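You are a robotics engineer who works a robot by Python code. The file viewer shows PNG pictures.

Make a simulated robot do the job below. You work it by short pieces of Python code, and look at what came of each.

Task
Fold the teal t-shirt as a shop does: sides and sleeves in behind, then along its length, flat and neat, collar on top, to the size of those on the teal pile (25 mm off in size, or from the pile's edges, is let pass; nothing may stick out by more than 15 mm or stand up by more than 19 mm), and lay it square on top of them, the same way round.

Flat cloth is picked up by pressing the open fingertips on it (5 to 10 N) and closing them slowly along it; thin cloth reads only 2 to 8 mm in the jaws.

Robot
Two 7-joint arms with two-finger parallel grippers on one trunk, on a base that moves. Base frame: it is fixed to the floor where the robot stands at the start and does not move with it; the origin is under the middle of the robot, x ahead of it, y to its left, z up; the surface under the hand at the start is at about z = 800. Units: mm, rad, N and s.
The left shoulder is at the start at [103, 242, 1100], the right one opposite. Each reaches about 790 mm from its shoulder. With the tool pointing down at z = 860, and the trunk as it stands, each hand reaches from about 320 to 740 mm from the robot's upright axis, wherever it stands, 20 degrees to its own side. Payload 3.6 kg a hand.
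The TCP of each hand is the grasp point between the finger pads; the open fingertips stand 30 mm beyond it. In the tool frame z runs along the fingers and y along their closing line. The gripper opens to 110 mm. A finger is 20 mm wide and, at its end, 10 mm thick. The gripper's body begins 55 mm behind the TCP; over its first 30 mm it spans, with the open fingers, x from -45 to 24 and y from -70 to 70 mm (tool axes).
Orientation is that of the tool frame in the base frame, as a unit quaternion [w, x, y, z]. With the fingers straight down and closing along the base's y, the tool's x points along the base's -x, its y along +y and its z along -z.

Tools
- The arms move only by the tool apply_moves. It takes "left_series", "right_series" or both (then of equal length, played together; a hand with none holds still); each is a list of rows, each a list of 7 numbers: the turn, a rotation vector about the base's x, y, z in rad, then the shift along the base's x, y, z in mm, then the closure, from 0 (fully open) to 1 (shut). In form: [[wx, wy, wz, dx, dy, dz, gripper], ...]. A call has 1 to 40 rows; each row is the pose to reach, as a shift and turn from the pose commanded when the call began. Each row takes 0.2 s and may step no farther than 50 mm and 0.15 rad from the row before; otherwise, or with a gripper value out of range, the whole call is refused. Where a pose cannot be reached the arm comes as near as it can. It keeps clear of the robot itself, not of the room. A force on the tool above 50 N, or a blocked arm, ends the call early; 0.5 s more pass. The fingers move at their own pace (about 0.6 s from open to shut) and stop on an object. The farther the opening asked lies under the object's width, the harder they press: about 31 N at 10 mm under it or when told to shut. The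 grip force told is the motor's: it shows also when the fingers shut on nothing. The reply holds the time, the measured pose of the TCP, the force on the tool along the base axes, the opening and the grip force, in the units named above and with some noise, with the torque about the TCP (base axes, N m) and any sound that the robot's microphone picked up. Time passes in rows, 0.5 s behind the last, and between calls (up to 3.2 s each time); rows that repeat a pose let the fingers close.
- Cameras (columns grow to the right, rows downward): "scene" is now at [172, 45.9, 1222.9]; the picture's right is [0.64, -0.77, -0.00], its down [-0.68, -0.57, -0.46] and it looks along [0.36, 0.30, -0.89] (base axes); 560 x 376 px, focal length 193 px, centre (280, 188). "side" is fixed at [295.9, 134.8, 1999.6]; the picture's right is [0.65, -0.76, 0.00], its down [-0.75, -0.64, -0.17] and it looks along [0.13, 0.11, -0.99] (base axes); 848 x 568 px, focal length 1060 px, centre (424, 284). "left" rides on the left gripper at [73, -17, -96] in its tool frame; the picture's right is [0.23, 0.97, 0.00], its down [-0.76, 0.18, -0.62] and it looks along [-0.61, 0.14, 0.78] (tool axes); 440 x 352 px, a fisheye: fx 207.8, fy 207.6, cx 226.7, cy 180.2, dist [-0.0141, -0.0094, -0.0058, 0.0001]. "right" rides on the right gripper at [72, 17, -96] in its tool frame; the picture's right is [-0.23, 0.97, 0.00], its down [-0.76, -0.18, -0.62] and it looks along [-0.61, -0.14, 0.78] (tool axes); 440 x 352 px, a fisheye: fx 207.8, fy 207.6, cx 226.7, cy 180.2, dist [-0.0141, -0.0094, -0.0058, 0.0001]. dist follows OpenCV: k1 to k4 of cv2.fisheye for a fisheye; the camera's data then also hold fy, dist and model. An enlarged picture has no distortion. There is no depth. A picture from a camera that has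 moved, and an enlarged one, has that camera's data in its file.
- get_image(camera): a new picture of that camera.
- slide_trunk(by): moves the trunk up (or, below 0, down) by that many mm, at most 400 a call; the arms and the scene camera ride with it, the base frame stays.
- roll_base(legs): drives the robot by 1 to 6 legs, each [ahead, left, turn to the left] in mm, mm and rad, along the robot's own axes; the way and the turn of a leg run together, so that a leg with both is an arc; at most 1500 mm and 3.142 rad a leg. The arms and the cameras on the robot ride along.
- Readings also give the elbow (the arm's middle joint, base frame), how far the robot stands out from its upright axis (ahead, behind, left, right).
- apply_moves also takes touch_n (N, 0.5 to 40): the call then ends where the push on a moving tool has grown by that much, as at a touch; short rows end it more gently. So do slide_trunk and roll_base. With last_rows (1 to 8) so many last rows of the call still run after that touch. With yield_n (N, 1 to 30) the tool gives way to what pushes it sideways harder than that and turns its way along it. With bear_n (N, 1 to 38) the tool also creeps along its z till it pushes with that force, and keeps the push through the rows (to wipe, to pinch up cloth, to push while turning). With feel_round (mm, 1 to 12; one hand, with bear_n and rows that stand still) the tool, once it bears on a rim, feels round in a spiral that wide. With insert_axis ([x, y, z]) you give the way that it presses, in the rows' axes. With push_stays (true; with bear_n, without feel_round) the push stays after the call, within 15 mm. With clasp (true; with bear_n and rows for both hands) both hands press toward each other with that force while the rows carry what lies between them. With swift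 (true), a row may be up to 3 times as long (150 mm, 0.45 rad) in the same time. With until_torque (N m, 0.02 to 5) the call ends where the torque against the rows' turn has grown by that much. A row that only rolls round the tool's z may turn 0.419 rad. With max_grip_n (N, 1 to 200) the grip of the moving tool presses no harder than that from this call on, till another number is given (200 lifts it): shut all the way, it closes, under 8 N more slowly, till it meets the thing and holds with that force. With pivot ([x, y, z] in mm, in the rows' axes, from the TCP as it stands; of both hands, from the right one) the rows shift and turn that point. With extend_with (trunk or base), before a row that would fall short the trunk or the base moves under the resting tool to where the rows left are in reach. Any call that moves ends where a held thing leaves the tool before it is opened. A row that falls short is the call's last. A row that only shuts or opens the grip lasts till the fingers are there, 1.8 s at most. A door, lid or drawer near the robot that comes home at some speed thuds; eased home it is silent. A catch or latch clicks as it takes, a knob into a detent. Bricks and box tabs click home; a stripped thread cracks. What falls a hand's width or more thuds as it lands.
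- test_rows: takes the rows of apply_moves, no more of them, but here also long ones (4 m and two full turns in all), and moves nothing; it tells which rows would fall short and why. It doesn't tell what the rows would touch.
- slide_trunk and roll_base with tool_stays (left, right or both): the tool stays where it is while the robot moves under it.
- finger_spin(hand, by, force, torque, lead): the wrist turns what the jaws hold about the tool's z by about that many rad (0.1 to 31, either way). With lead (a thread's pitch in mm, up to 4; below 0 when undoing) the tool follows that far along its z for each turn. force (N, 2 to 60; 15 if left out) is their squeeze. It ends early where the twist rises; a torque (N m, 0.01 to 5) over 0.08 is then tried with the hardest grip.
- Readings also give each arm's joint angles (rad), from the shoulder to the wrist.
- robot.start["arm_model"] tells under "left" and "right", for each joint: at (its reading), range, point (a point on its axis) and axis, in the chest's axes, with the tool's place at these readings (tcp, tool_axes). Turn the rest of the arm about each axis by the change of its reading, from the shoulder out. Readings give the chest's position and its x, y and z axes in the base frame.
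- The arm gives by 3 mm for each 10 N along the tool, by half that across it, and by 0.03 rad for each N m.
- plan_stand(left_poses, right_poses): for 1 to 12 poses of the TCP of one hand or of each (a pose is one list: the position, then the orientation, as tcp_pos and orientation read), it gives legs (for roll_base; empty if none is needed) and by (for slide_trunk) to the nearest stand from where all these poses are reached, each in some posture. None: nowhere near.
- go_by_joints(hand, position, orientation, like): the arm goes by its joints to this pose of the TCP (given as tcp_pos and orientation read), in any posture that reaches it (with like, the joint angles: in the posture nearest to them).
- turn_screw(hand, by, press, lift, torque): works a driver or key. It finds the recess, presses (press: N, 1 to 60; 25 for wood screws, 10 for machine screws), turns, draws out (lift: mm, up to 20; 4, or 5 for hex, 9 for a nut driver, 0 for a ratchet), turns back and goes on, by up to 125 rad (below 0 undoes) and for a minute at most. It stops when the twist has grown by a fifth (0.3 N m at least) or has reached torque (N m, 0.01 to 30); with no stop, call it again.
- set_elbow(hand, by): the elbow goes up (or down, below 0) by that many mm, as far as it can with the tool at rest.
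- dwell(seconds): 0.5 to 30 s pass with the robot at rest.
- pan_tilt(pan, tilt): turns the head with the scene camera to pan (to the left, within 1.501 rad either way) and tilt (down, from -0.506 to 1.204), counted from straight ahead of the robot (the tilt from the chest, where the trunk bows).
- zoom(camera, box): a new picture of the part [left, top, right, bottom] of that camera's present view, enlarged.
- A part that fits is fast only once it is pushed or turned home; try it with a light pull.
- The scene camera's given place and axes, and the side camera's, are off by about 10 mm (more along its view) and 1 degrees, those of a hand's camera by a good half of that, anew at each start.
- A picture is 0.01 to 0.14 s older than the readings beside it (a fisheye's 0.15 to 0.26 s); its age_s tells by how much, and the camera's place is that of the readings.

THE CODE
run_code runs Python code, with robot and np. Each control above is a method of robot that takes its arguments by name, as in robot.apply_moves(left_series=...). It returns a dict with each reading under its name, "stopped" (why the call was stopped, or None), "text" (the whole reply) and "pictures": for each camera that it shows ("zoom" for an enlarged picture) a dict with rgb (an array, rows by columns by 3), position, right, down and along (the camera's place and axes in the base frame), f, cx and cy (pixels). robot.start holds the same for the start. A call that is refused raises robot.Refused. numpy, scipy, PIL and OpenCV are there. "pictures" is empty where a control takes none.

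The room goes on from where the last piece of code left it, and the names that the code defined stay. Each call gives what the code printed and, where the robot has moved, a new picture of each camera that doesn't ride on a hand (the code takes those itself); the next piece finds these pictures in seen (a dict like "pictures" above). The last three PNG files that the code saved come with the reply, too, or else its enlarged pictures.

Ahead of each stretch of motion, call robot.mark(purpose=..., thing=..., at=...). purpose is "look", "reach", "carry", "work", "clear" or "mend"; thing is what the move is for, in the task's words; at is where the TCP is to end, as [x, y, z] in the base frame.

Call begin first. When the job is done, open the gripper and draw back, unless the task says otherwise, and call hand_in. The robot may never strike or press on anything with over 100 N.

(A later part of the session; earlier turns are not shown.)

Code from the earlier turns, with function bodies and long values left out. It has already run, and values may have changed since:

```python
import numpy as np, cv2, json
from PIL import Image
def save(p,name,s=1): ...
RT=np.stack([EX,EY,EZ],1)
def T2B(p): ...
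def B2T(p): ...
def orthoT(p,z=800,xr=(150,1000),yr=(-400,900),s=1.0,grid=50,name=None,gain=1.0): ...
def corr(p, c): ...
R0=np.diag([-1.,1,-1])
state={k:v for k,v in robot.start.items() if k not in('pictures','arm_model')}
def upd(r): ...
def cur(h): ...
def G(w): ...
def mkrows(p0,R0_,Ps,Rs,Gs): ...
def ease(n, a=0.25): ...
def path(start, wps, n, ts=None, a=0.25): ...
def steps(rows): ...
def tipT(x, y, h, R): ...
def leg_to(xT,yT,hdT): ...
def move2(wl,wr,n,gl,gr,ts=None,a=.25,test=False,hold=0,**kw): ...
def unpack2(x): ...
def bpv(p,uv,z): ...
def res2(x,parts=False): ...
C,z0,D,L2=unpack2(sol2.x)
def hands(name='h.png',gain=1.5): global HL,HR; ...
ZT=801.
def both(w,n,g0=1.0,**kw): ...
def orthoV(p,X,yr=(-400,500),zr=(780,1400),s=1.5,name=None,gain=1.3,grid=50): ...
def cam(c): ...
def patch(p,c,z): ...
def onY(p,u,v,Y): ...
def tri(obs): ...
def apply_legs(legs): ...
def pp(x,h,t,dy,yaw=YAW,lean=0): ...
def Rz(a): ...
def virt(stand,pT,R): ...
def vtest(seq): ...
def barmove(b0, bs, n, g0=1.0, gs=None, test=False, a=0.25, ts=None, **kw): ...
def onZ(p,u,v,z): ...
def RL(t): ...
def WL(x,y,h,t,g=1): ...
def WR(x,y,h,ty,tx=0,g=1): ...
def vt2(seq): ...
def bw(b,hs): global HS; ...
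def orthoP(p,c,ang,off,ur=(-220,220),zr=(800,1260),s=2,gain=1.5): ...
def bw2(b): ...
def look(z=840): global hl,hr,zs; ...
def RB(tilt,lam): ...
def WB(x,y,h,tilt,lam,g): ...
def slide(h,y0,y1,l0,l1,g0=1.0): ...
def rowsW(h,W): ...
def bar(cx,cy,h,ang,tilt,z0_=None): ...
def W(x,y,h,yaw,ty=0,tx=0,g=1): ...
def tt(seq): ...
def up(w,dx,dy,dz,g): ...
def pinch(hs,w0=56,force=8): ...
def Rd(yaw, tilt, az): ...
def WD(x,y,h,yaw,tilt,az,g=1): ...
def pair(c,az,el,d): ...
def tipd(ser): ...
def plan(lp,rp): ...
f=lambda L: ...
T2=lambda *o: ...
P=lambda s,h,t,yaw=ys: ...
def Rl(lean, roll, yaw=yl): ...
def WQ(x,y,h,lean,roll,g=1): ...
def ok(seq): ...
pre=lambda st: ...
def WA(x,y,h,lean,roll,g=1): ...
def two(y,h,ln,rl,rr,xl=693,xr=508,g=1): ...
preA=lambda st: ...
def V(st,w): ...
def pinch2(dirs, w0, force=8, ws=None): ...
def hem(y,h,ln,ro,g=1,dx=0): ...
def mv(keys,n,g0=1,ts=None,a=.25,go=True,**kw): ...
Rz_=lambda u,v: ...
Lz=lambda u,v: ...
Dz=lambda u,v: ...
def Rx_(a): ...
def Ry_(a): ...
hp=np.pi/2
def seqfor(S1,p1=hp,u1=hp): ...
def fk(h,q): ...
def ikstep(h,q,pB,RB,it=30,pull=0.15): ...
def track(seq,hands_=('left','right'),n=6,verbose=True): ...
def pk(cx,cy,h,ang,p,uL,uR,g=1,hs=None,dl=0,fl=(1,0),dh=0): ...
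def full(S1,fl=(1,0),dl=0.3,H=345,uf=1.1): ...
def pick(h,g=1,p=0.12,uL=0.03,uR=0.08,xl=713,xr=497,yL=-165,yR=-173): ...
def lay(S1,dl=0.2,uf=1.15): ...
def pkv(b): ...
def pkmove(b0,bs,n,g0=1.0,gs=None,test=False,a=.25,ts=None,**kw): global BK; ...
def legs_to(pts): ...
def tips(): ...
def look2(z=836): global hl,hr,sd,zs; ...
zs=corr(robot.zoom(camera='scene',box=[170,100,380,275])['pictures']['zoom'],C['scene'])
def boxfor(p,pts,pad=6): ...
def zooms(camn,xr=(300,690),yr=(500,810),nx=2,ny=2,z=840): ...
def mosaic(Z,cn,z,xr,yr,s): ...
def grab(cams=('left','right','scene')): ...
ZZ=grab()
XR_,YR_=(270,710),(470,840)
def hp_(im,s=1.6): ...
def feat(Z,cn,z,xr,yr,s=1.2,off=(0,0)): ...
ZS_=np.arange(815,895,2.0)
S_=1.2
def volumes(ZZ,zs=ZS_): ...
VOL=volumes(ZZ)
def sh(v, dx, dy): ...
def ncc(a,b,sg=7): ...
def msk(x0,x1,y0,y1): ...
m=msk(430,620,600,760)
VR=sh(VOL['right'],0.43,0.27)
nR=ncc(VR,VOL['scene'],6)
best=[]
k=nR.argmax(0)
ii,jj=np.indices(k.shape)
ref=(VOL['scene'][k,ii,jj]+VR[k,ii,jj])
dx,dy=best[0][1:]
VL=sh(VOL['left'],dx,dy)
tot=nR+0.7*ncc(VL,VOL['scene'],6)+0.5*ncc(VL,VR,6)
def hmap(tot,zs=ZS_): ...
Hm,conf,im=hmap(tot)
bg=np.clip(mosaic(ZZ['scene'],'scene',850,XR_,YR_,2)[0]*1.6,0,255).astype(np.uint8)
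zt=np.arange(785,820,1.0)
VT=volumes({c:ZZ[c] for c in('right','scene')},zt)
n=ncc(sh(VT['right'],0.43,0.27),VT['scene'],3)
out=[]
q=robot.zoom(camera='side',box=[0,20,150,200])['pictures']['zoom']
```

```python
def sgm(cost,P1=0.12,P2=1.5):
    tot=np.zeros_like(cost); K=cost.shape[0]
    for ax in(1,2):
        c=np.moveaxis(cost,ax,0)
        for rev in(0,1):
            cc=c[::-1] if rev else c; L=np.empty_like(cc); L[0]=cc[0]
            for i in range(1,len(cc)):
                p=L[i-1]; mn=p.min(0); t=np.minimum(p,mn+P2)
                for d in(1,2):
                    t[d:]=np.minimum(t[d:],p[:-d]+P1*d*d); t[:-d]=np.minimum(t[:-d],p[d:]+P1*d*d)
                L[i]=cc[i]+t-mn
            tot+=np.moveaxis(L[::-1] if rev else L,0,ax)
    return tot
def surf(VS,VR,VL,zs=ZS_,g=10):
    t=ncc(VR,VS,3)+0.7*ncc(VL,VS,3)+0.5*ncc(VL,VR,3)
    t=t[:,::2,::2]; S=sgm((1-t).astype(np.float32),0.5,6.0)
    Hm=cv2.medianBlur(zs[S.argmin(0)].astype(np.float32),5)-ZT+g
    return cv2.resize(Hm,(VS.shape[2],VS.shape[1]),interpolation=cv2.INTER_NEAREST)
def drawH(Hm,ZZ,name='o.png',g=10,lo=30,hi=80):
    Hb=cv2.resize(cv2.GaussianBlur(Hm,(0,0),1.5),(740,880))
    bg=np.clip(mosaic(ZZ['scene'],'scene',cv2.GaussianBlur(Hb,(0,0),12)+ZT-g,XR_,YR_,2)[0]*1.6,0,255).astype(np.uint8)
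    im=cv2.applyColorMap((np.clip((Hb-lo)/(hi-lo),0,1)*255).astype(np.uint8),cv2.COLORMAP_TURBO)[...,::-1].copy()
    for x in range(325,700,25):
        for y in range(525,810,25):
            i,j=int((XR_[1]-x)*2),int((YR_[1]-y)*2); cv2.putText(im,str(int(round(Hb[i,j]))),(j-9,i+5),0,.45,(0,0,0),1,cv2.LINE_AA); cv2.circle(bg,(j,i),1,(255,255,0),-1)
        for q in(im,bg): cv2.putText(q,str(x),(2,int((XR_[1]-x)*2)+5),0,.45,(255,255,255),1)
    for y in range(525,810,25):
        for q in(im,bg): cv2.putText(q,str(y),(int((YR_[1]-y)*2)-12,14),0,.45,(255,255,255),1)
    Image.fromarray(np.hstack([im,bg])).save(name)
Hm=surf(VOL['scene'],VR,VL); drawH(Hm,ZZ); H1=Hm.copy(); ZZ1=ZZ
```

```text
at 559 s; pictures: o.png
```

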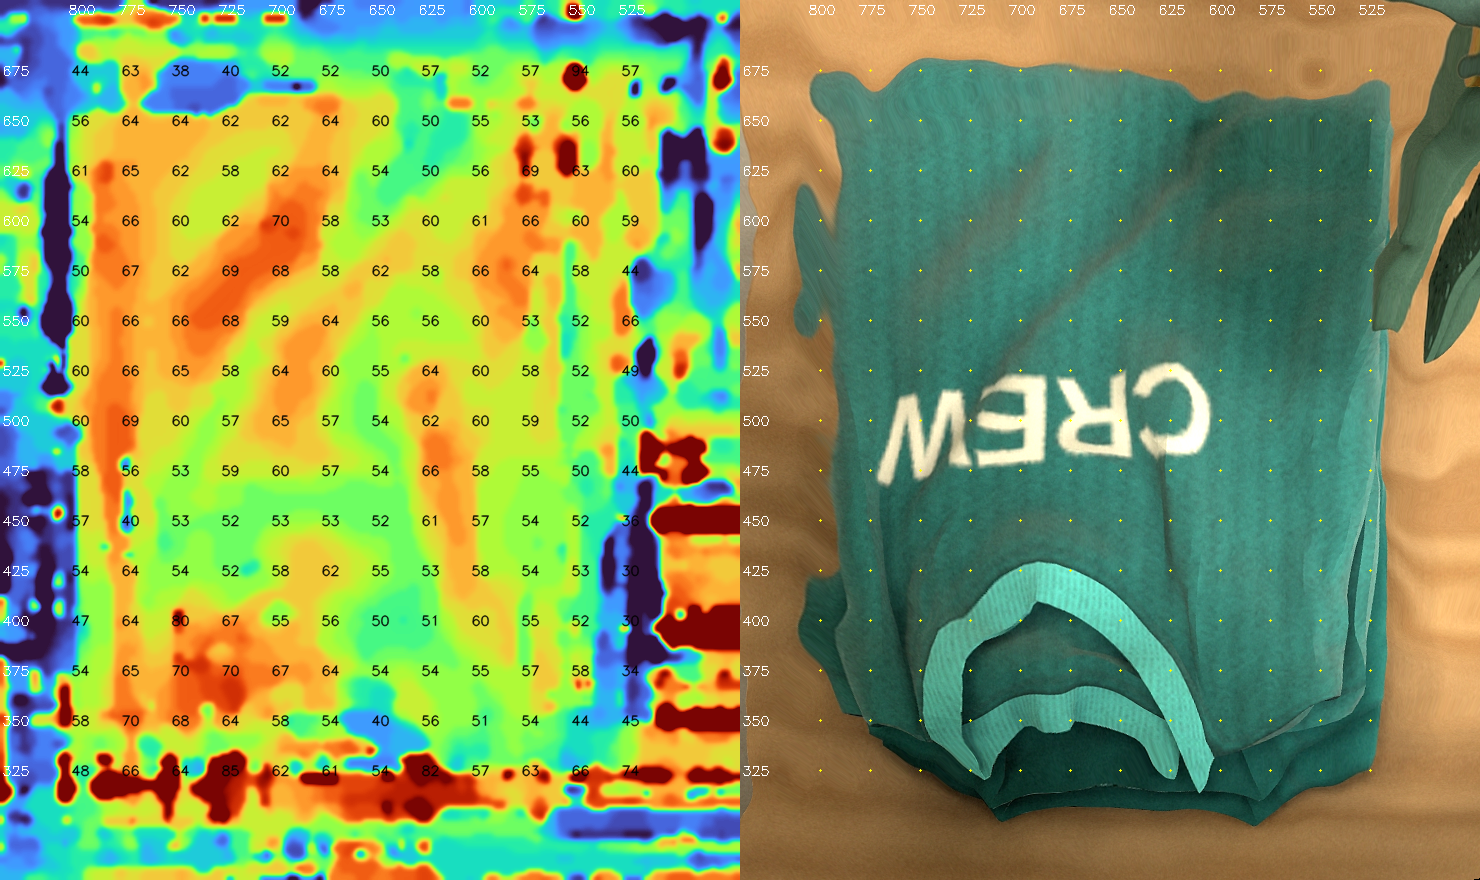

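```python
def SP(side,x,y,hl_,tilt,fwd=0,w=10.5):
    sg=1 if side=='left' else -1
    R=RT@Ry_(-fwd)@Rx_(-sg*tilt)@Rz(-np.pi if side=='left' else 0)@R0
    e=w/2+10
    return (tipT(x,y-sg*e*np.cos(tilt),hl_+e*np.sin(tilt),R),R,G(10))
robot.mark(purpose='work',thing='teal t-shirt: smooth the top flat',at=[float(v) for v in T2B([405,785,875])])
a=SP('left',405,786,78,0.3); b=SP('right',425,650,80,0.7)
print(np.round(RT.T@a[1],2),np.round(RT.T@b[1],2))
r=move2([a],[b],8,G(10),G(10))
a2=SP('left',405,786,22,0.3)
r=move2([a2],None,12,G(10),G(10),a=0.1,touch_n=3)
def low(h):
    p,R=cur(h); c=[B2T(p+30*R[:,2]+s*(state[h+'_grip_width']/2+10)*R[:,1]) for s in(1,-1)]; c=min(c,key=lambda v:v[2]); return np.round(c-[0,0,ZT],1)
print(low('left'),low('right'))
hands()
```

```text
[[ 1.    0.   -0.  ]
 [ 0.   -0.96 -0.3 ]
 [-0.    0.3  -0.96]] [[-1.    0.    0.  ]
 [-0.    0.76  0.64]
 [ 0.    0.64 -0.76]]
left max step (np.float64(12.7), np.float64(0.007))
right max step (np.float64(23.4), np.float64(0.054))
stopped: None
left T [405.9 780.3 912.3] z-axis [-0.   -0.3  -0.95] y-axis [-0.   -0.95  0.3 ] F(T) [0.1 0.1 0. ] w 10.5 gf 0.0 q [1.28, 0.96, -0.96, 2.08, -2.21, 1.97, 0.29]
right T [425.4 642.2 913.4] z-axis [-0.    0.64 -0.76] y-axis [-0.01  0.76  0.64] F(T) [-0.4  0.4  0.1] w 10.5 gf 0.0 q [1.46, 0.39, -1.33, 1.92, -2.18, 1.26, -1.93]
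base [-227.2, 479.8, 0.502] chest [-156.1, 517.8, 1106.4] t 560.9
left max step (np.float64(5.0), np.float64(0.0))
stopped: None
left T [404.7 780.2 857.1] z-axis [-0.   -0.29 -0.96] y-axis [-0.   -0.96  0.29] F(T) [0.4 0.4 2.1] w 10.5 gf 0.2 q [1.16, 0.96, -1.0, 2.06, -2.27, 1.85, 0.3]
right T [425.2 642.1 913.6] z-axis [-0.    0.64 -0.76] y-axis [-0.01  0.76  0.64] F(T) [-0.4  0.6  0.1] w 10.5 gf 0.0 q [1.46, 0.39, -1.33, 1.92, -2.18, 1.26, -1.93]
base [-227.2, 479.8, 0.502] chest [-156.3, 517.8, 1106.4] t 563.7
[404.6 786.   23. ] [425.2 649.8  79.8]
at 564 s; pictures: scene, side, h.png
```

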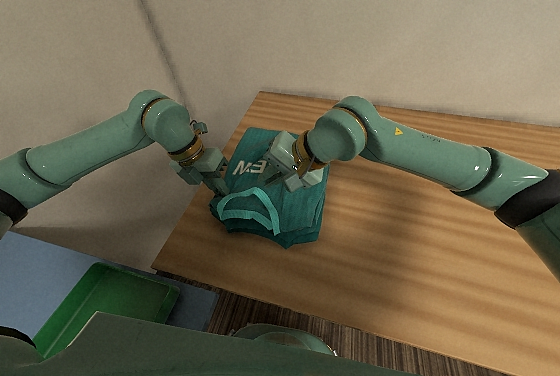

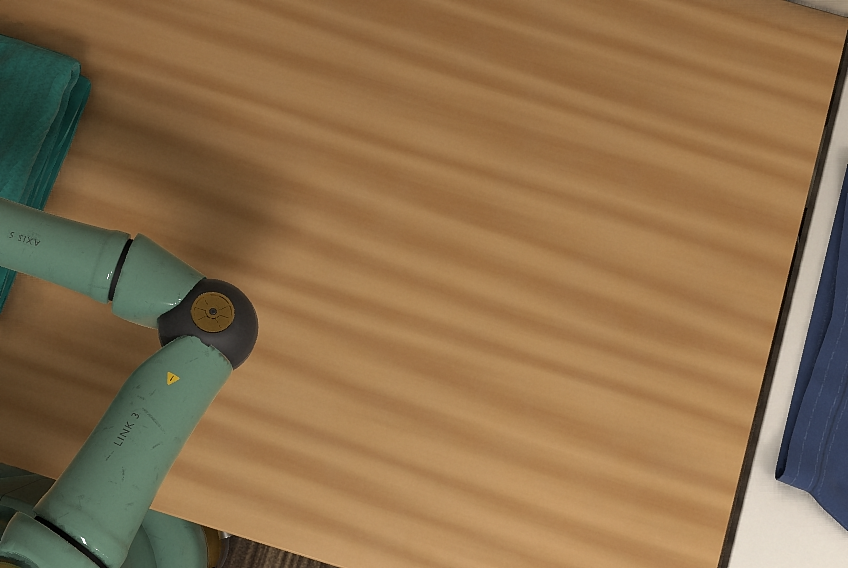

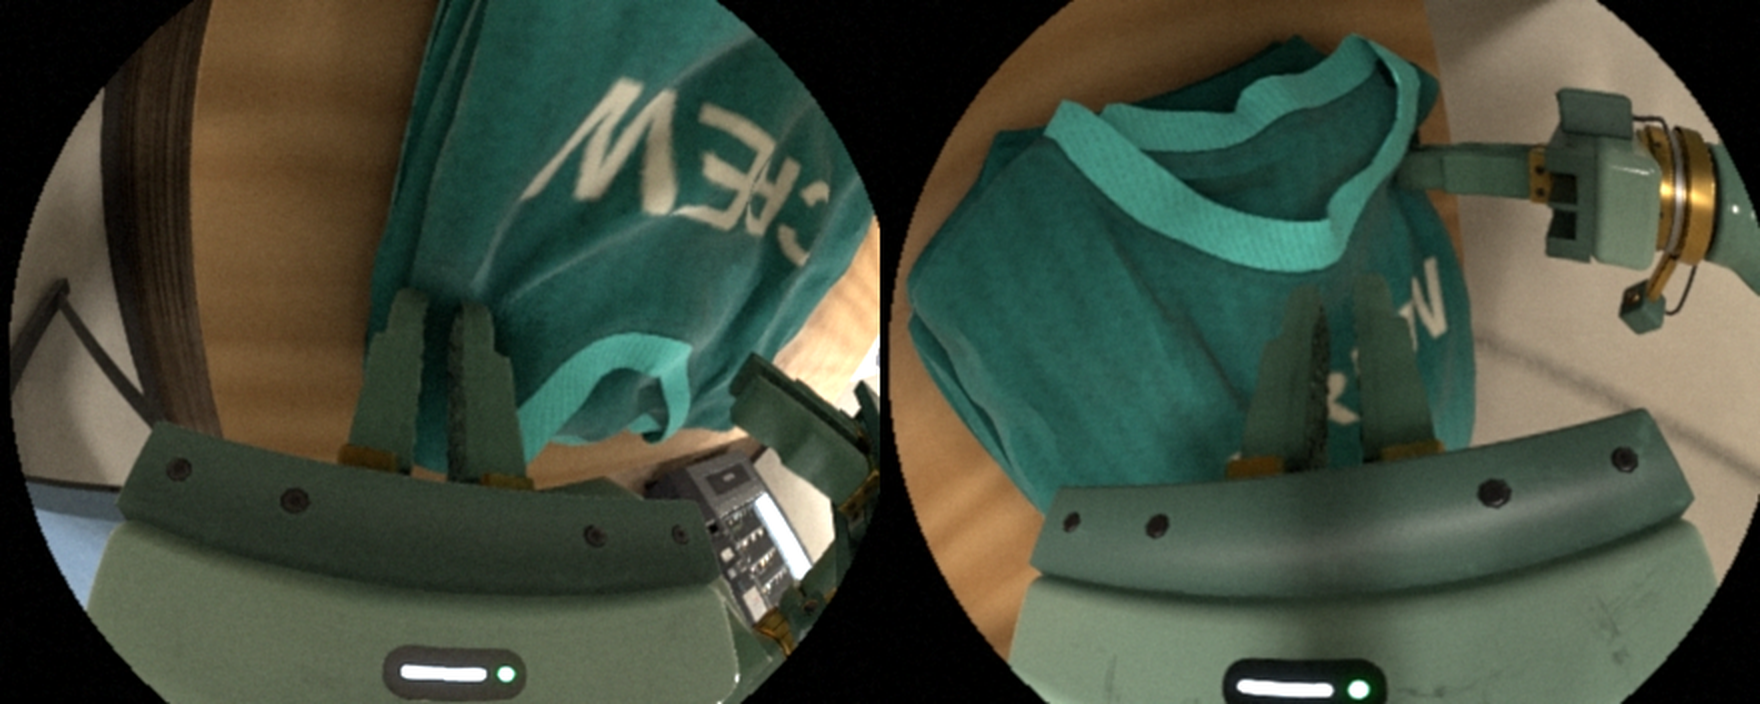

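```python
wp=[SP('right',432,655,48,0.7),SP('right',430,640,36,0.7),SP('right',412,555,34,0.7),SP('right',408,535,40,0.7),SP('right',408,515,80,0.7)]
r=move2(None,wp,18,G(10),G(10),a=0.12)
def quick(z=845):
    global zs
    hands()
    zs=corr(robot.zoom(camera='scene',box=[170,100,380,275])['pictures']['zoom'],C['scene']); save(np.clip(zs['rgb']*1.6,0,255),'z.png',1.6)
    orthoT(zs,z,(280,720),(470,850),2,25,'o.png',1.6)
quick()
```

```text
right max step (np.float64(13.5), np.float64(0.003))
stopped: None
left T [404.5 780.2 856.8] z-axis [-0.   -0.29 -0.96] y-axis [-0.   -0.96  0.29] F(T) [0.1 0.7 1.1] w 10.5 gf 0.0 q [1.16, 0.96, -1.0, 2.06, -2.27, 1.85, 0.3]
right T [407.9 507.1 914.1] z-axis [ 0.    0.64 -0.76] y-axis [0.   0.76 0.64] F(T) [-0.4  0.4  0.1] w 10.5 gf 0.0 q [1.38, 0.84, -1.25, 2.23, -2.02, 1.23, -2.08]
base [-227.2, 479.8, 0.502] chest [-156.3, 517.8, 1106.5] t 567.6
at 569 s; pictures: scene, side, h.png, z.png, o.png
```

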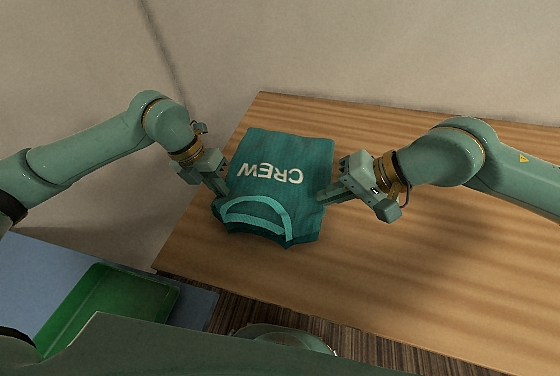

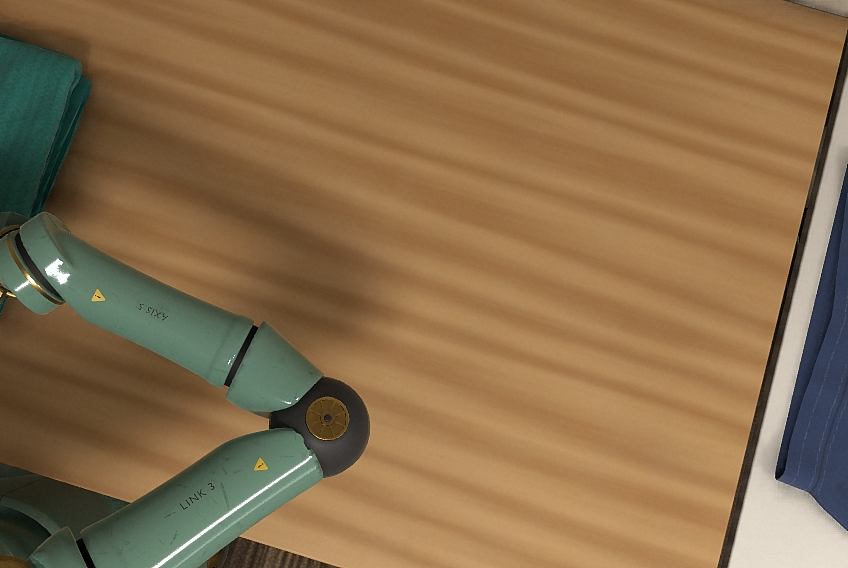

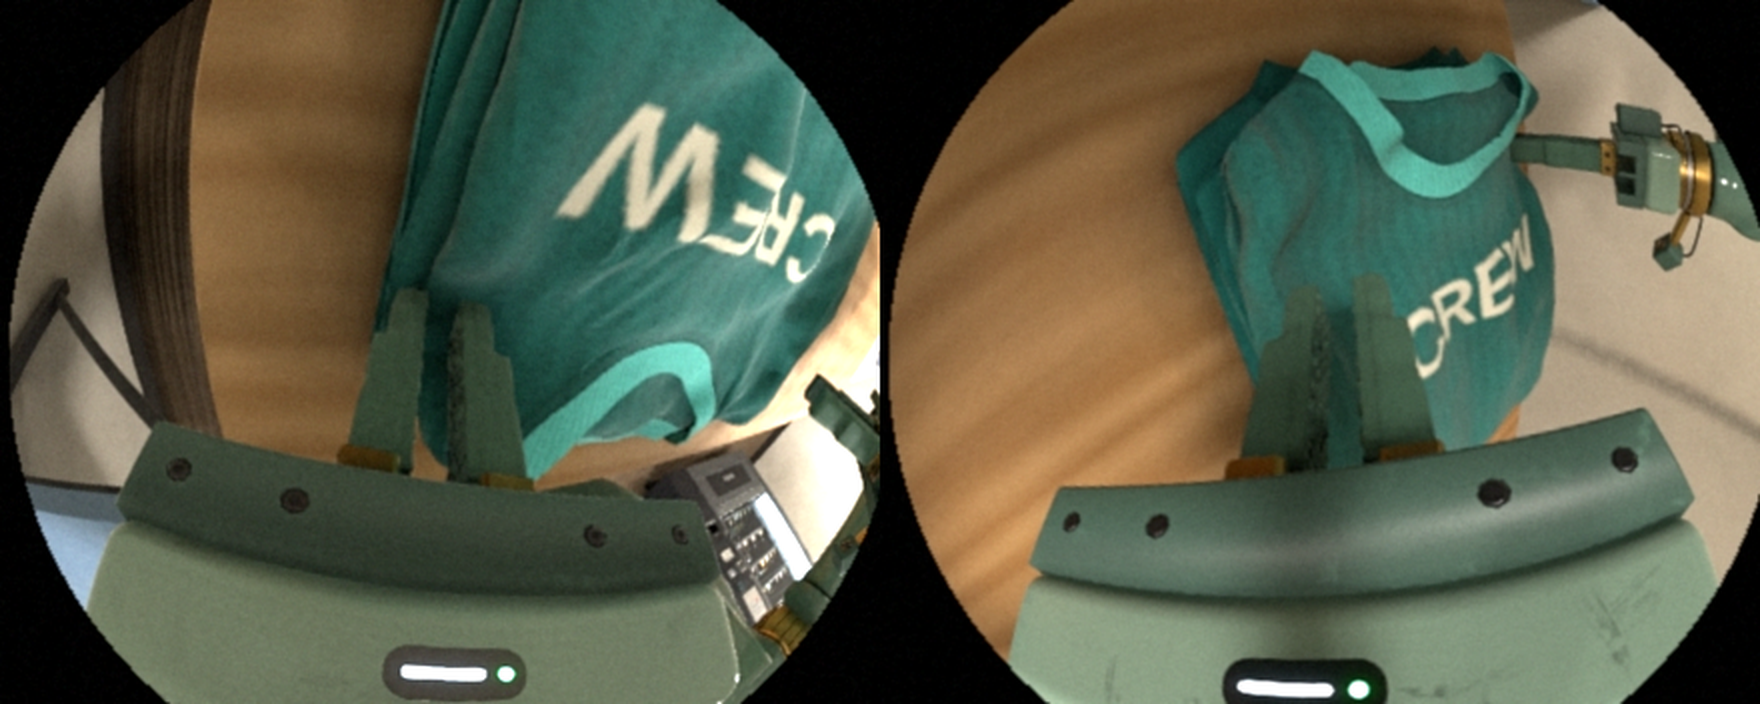

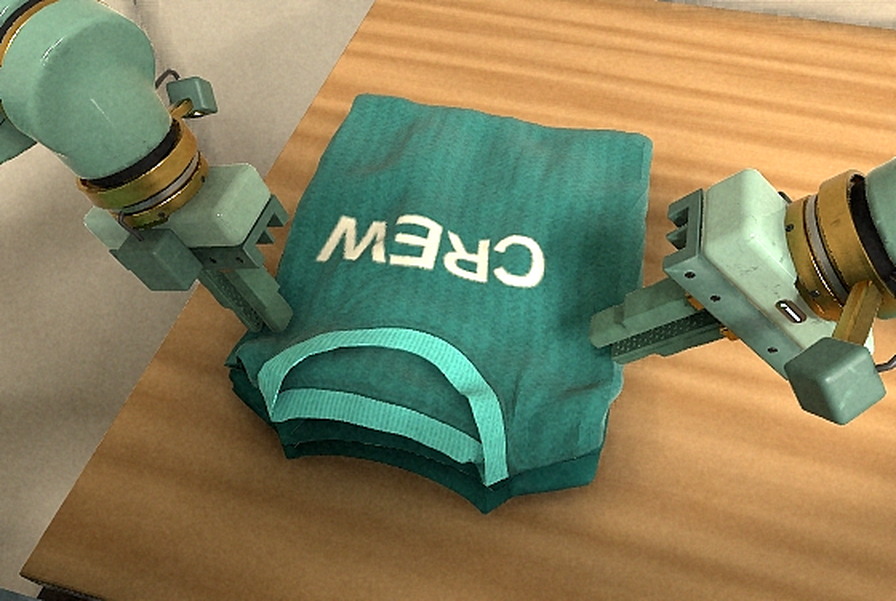

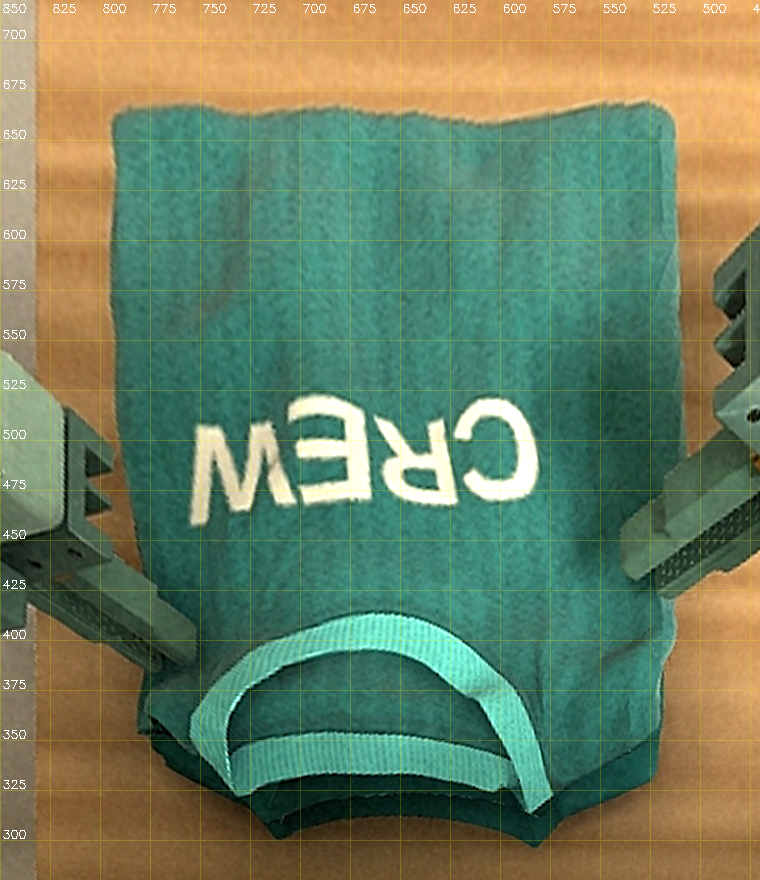

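```python
robot.mark(purpose='clear',thing='teal t-shirt on the pile',at=[float(v) for v in T2B([520,804,1000])])
vl=pk(520,654,170,hp,3.14,2.85,2.85,G(10),hs=140)[0]; vr=pk(450,644,170,hp,3.14,2.8,2.8,G(10),hs=150)[1]
r=move2([SP('left',405,792,36,0.3),SP('left',410,802,80,0.3),vl],[SP('right',410,510,92,0.66),SP('right',420,500,120,0.55),vr],13,G(10),G(10),ts=np.array([0,.18,.42,1]))
def survey(name='o.png'):
    global ZZ,VOL,VR,VL,Hm,GZ
    ZZ=grab(); VOL=volumes(ZZ); m=msk(430,620,600,760)
    cs={c:B2T(ZZ[c][0][0]['position']) for c in ZZ}; P=np.array([520,680,850.])
    sl={c:(P-cs[c])[:2]/(cs[c][2]-850) for c in cs}; d=sl['right']-sl['scene']; d=np.array([-d[1],d[0]])/np.linalg.norm(d)
    res=[]
    for t in np.arange(-5,5.1,1.0):
        n=ncc(sh(VOL['right'],*(d*t)),VOL['scene']); res.append((round(float(n.max(0)[m].mean()),3),t))
    t=max(res)[1]; VR=sh(VOL['right'],*(d*t)); k=ncc(VR,VOL['scene'],6).argmax(0); ii,jj=np.indices(k.shape); ref=(VOL['scene'][k,ii,jj]+VR[k,ii,jj]); best=[]
    for dx in range(-16,17):
        for dy in range(-16,17):
            a=VOL['left'][k[m],ii[m]-dx,jj[m]-dy]; best.append((round(float((a*ref[m]).mean()),3),round(dx/S_,1),round(dy/S_,1)))
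    b=max(best); VL=sh(VOL['left'],b[1],b[2]); print('right',max(res),'left',b)
    zt=np.arange(780,822,1.0); VT=volumes({c:ZZ[c] for c in('right','scene')},zt); n=ncc(sh(VT['right'],*(d*t)),VT['scene'],3); zz=[]
    for reg in[(380,500,472,500),(272,290,520,700),(300,380,472,500)]:
        pr=n[(slice(None),)+msk(*reg)].mean((1,2)); zz.append((round(float(pr.max()),2),zt[pr.argmax()]))
    print('table',zz); GZ=ZT-max(zz)[1]
    Hm=surf(VOL['scene'],VR,VL,g=GZ); drawH(Hm,ZZ,name,g=GZ)
survey(); hands()
zs=corr(robot.zoom(camera='scene',box=[170,100,380,275])['pictures']['zoom'],C['scene']); save(np.clip(zs['rgb']*1.6,0,255),'z.png',1.6)
```

```text
left max step (np.float64(25.9), np.float64(0.004))
right max step (np.float64(13.3), np.float64(0.043))
stopped: None
left T [519.9 802.9 999.2] z-axis [-0.   -0.29 -0.96] y-axis [ 0.01 -0.96  0.29] F(T) [-0.1  0.   0.1] w 10.5 gf 0.1 q [1.68, 0.74, -1.12, 1.52, -2.22, 2.18, -0.06]
right T [449.8 483.5 998.9] z-axis [-0.    0.34 -0.94] y-axis [0.   0.94 0.34] F(T) [-0.2  0.1 -0.2] w 10.5 gf 0.2 q [1.82, 0.7, -1.34, 2.0, -1.93, 1.74, -2.26]
base [-227.2, 479.8, 0.502] chest [-156.0, 517.7, 1106.5] t 571.6
right (0.542, np.float64(-1.0)) left (0.585, -9.2, -5.8)
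table [(0.26, np.float64(791.0)), (0.17, np.float64(791.0)), (0.28, np.float64(792.0))]
at 572 s; pictures: scene, side, o.png, h.png, z.png
```

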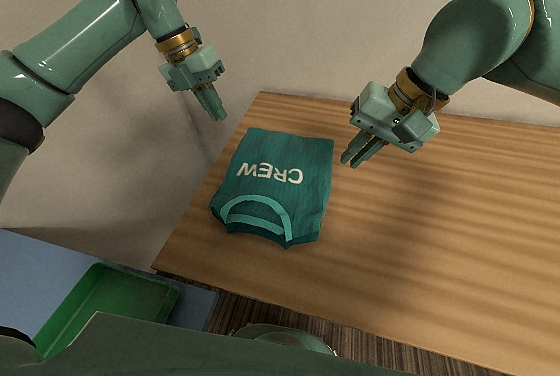

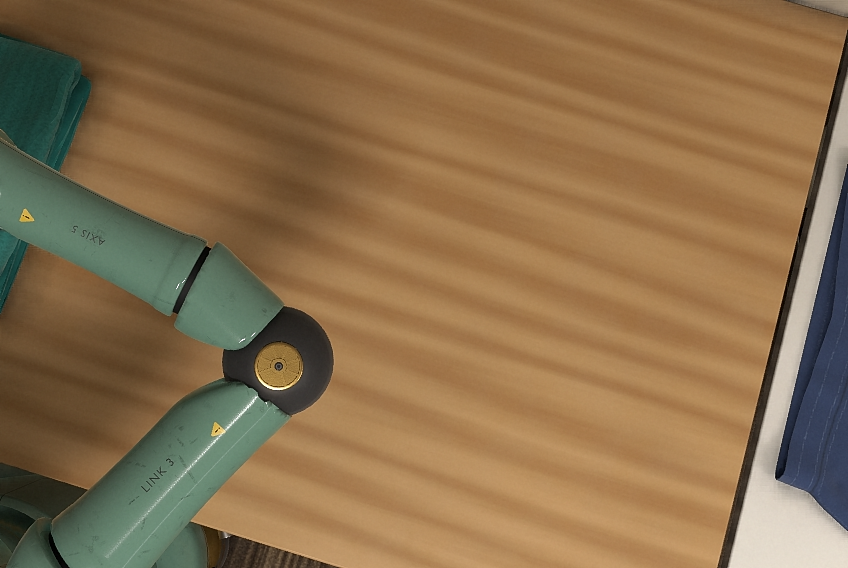

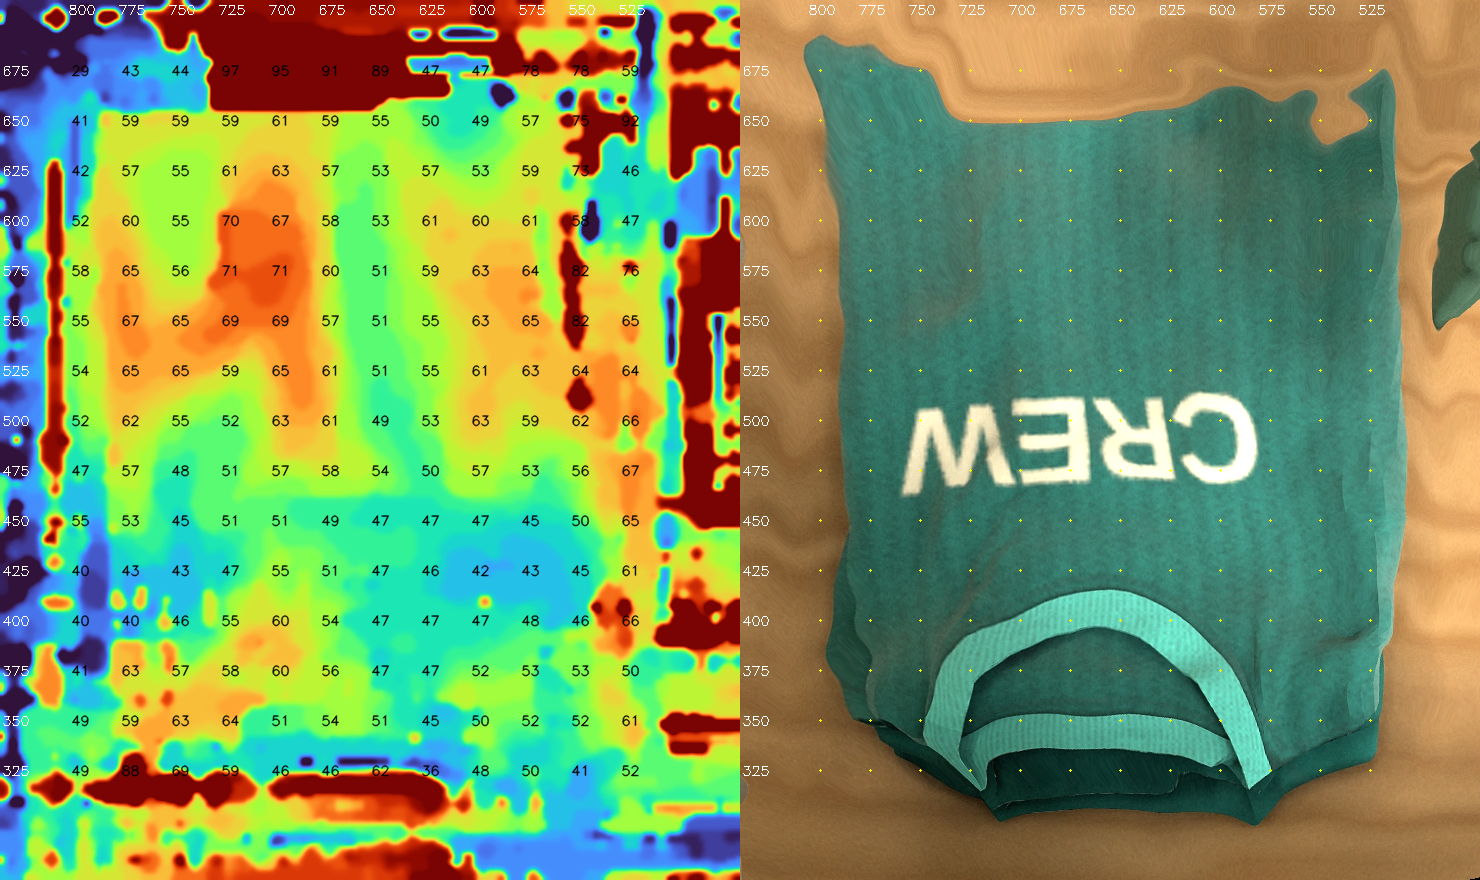

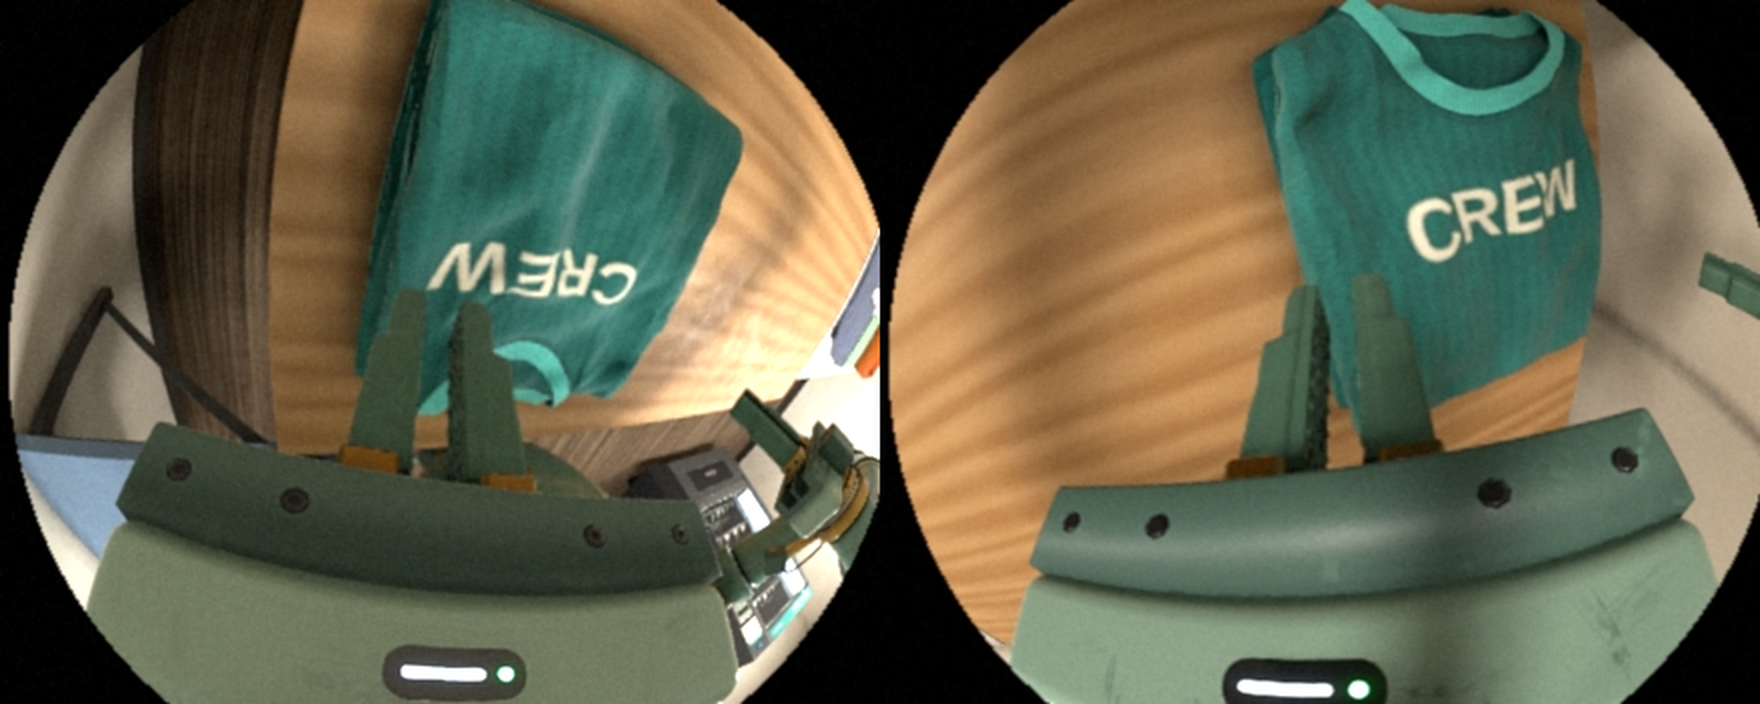

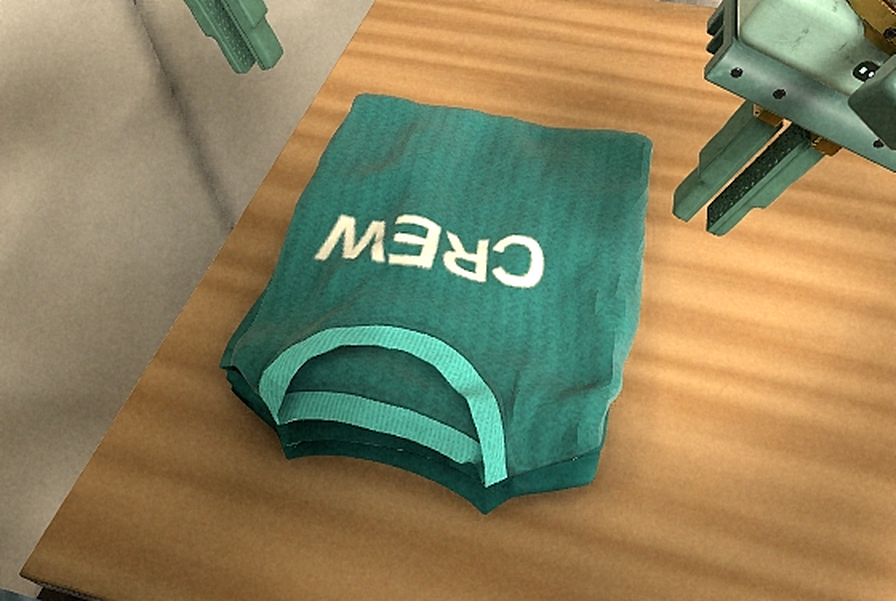

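```python
XR0,YR0=XR_,YR_
def tableZ(pairs,regs,offs):
    zt=np.arange(778,822,1.0); res={}
    for reg in regs:
        F={c:np.array([feat(ZW[c],c,z,reg[:2],reg[2:],1.2,offs[c]) for z in zt]) for c in('left','right','scene')}
        o=[]
        for a,b in pairs:
            pr=(F[a]*F[b])[:,5:-5,5:-5].mean((1,2)); o.append((a[0]+b[0],float(zt[pr.argmax()]),round(float(pr.max()),2)))
        print(reg,o)
ZW={c:zooms(c,xr=(230,830),yr=(400,870),nx=5,ny=4,z=810) for c in('left','right','scene')}
tableZ([('right','scene'),('left','scene'),('left','right')],[(240,290,500,620),(240,290,660,800),(330,450,420,490),(480,620,420,490),(760,830,520,640),(760,830,660,800),(330,450,830,868),(500,640,840,868)],{'left':(-9.2,-5.8),'right':(-.85,-.5),'scene':(0,0)})
```

```text
(240, 290, 500, 620) [('rs', 790.0, 0.13), ('ls', 821.0, 0.06), ('lr', 781.0, 0.06)]
(240, 290, 660, 800) [('rs', 788.0, 0.19), ('ls', 820.0, 0.05), ('lr', 790.0, 0.03)]
(330, 450, 420, 490) [('rs', 788.0, 0.28), ('ls', 796.0, 0.06), ('lr', 800.0, 0.04)]
(480, 620, 420, 490) [('rs', 784.0, 0.22), ('ls', 784.0, 0.04), ('lr', 782.0, 0.03)]
(760, 830, 520, 640) [('rs', 806.0, 0.03), ('ls', 788.0, 0.24), ('lr', 794.0, 0.05)]
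(760, 830, 660, 800) [('rs', 817.0, 0.15), ('ls', 786.0, 0.05), ('lr', 792.0, 0.03)]
(330, 450, 830, 868) [('rs', 789.0, 0.05), ('ls', 786.0, 0.24), ('lr', 788.0, 0.1)]
(500, 640, 840, 868) [('rs', 804.0, 0.13), ('ls', 785.0, 0.21), ('lr', 802.0, 0.06)]
at 572 s; pictures: 1209_zoom.png, 1210_zoom.png, 1211_zoom.png
```

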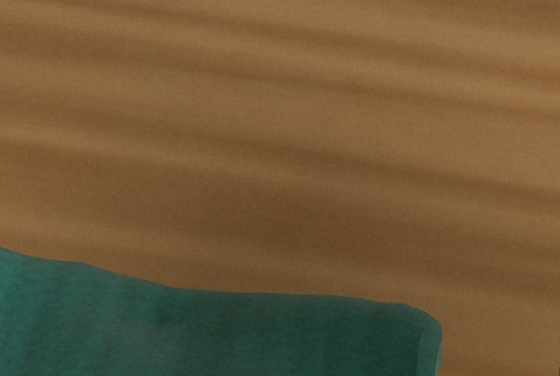

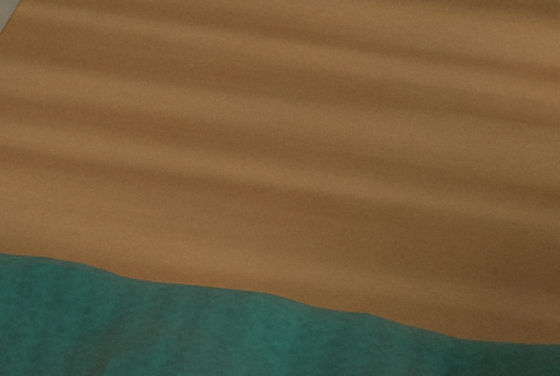

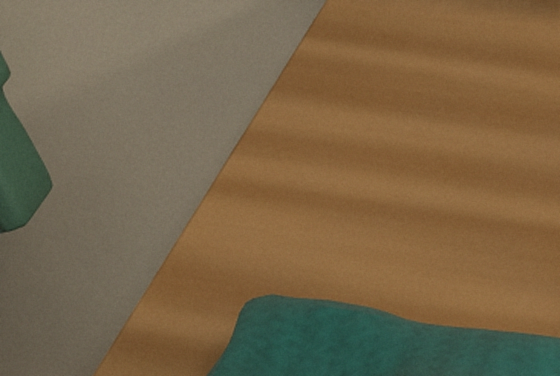

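```python
robot.mark(purpose='work',thing='teal t-shirt: pat the hump flat',at=[float(v) for v in T2B([572,712,857])])
def PV(x,y,h,w=24,fwd=0.1):
    R=RT@Ry_(-fwd)@Rz(-np.pi)@R0; return (tipT(x,y,h,R),R,G(w))
r=move2([PV(565,735,110),PV(572,712,76)],None,8,G(10),G(10))
r=move2([PV(572,712,15)],None,12,G(24),G(10),a=0.1,touch_n=7)
print(low('left'))
hands()
```

```text
left max step (np.float64(21.7), np.float64(0.067))
stopped: None
left T [569.5 711.5 907. ] z-axis [ 0.1  -0.   -0.99] y-axis [ 0. -1.  0.] F(T) [-0.  -0.1 -0.1] w 23.0 gf 0.1 q [1.64, 0.42, -1.33, 1.4, -2.49, 2.02, 0.17]
right T [449.8 483.6 999. ] z-axis [-0.    0.34 -0.94] y-axis [0.   0.94 0.34] F(T) [-0.2 -0.  -0.1] w 10.5 gf 0.0 q [1.82, 0.7, -1.34, 2.0, -1.93, 1.74, -2.26]
base [-227.2, 479.8, 0.502] chest [-155.9, 517.9, 1106.1] t 573.6
left max step (np.float64(5.5), np.float64(0.0))
stopped: stopped in row 11 (left hand): the force on the tool changed by as much as was asked; the commanded pose now lies on the row's line, as far along as the tool got
left T [569. 712. 863.] z-axis [ 0.1  -0.   -0.99] y-axis [ 0. -1.  0.] F(T) [-0.1  0.   1.8] w 23.0 gf 0.0 q [1.56, 0.41, -1.34, 1.38, -2.51, 1.93, 0.21]
right T [449.7 483.5 998.8] z-axis [-0.    0.34 -0.94] y-axis [0.   0.94 0.34] F(T) [-0.2 -0.   0. ] w 10.5 gf 0.0 q [1.82, 0.7, -1.34, 2.0, -1.93, 1.74, -2.26]
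base [-227.2, 479.8, 0.502] chest [-156.0, 517.8, 1106.0] t 576.4
[572.1 733.4  32.1]
at 576 s; pictures: scene, side, h.png
```

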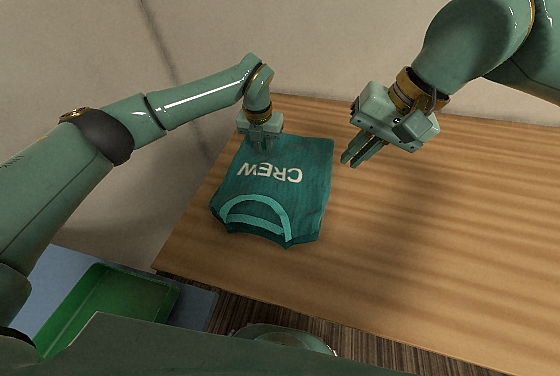

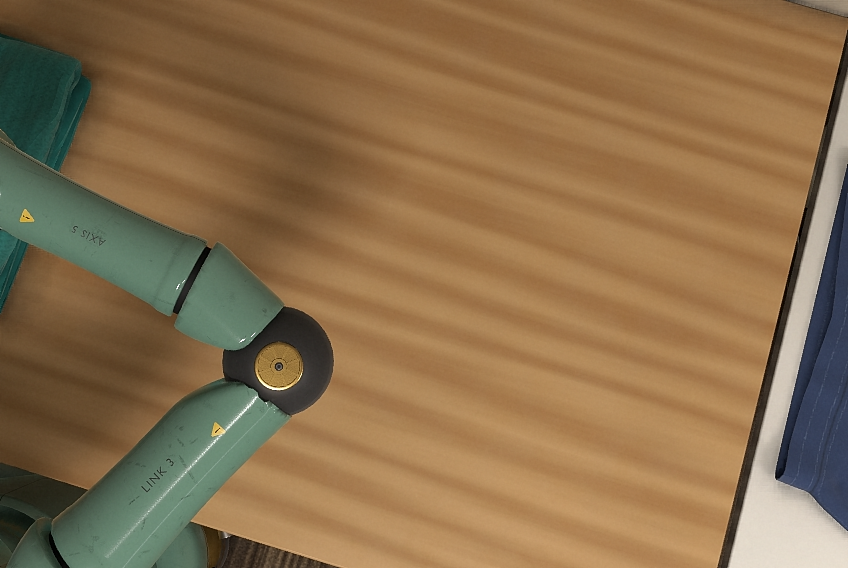

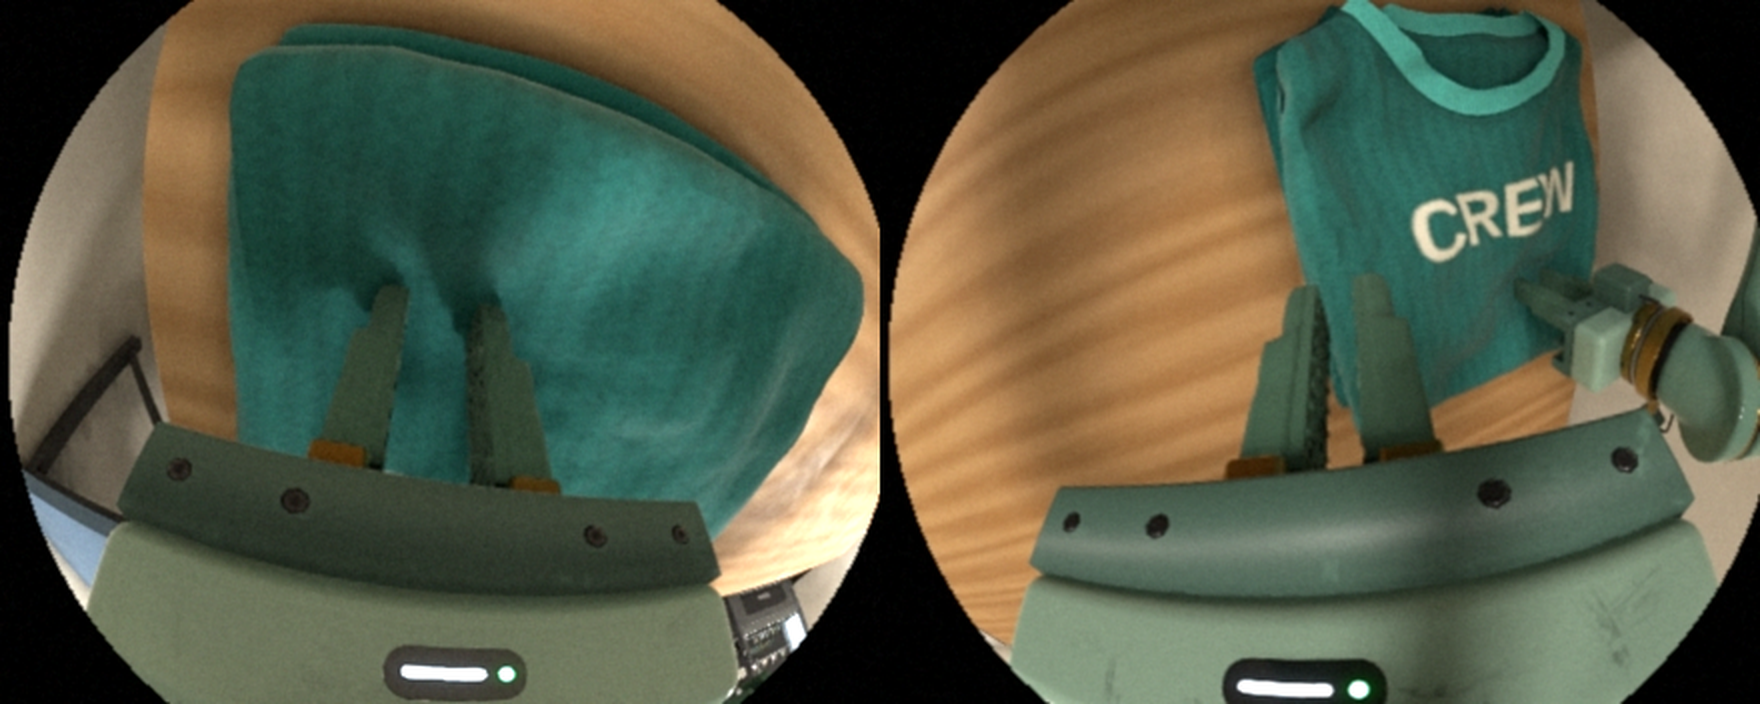

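```python
H2=Hm.copy()
vl=pk(540,654,170,hp,3.14,2.85,2.85,G(24),hs=140)[0]
r=move2([PV(572,714,80),vl],None,9,G(24),G(10))
survey()
```

```text
left max step (np.float64(27.5), np.float64(0.057))
stopped: None
left T [540.3 803.4 999.6] z-axis [-0.   -0.28 -0.96] y-axis [ 0.   -0.96  0.28] F(T) [ 0.1 -0.   0. ] w 23.0 gf 0.0 q [1.74, 0.7, -1.2, 1.4, -2.17, 2.13, -0.09]
right T [449.8 483.6 998.8] z-axis [-0.    0.34 -0.94] y-axis [0.   0.94 0.34] F(T) [-0.2 -0.  -0.2] w 10.5 gf 0.0 q [1.82, 0.7, -1.34, 2.0, -1.93, 1.74, -2.26]
base [-227.2, 479.8, 0.502] chest [-156.0, 517.9, 1106.1] t 578.6
right (0.595, np.float64(0.0)) left (0.813, -11.7, -2.5)
table [(0.31, np.float64(789.0)), (0.19, np.float64(791.0)), (0.31, np.float64(791.0))]
at 579 s; pictures: scene, side, o.png
```

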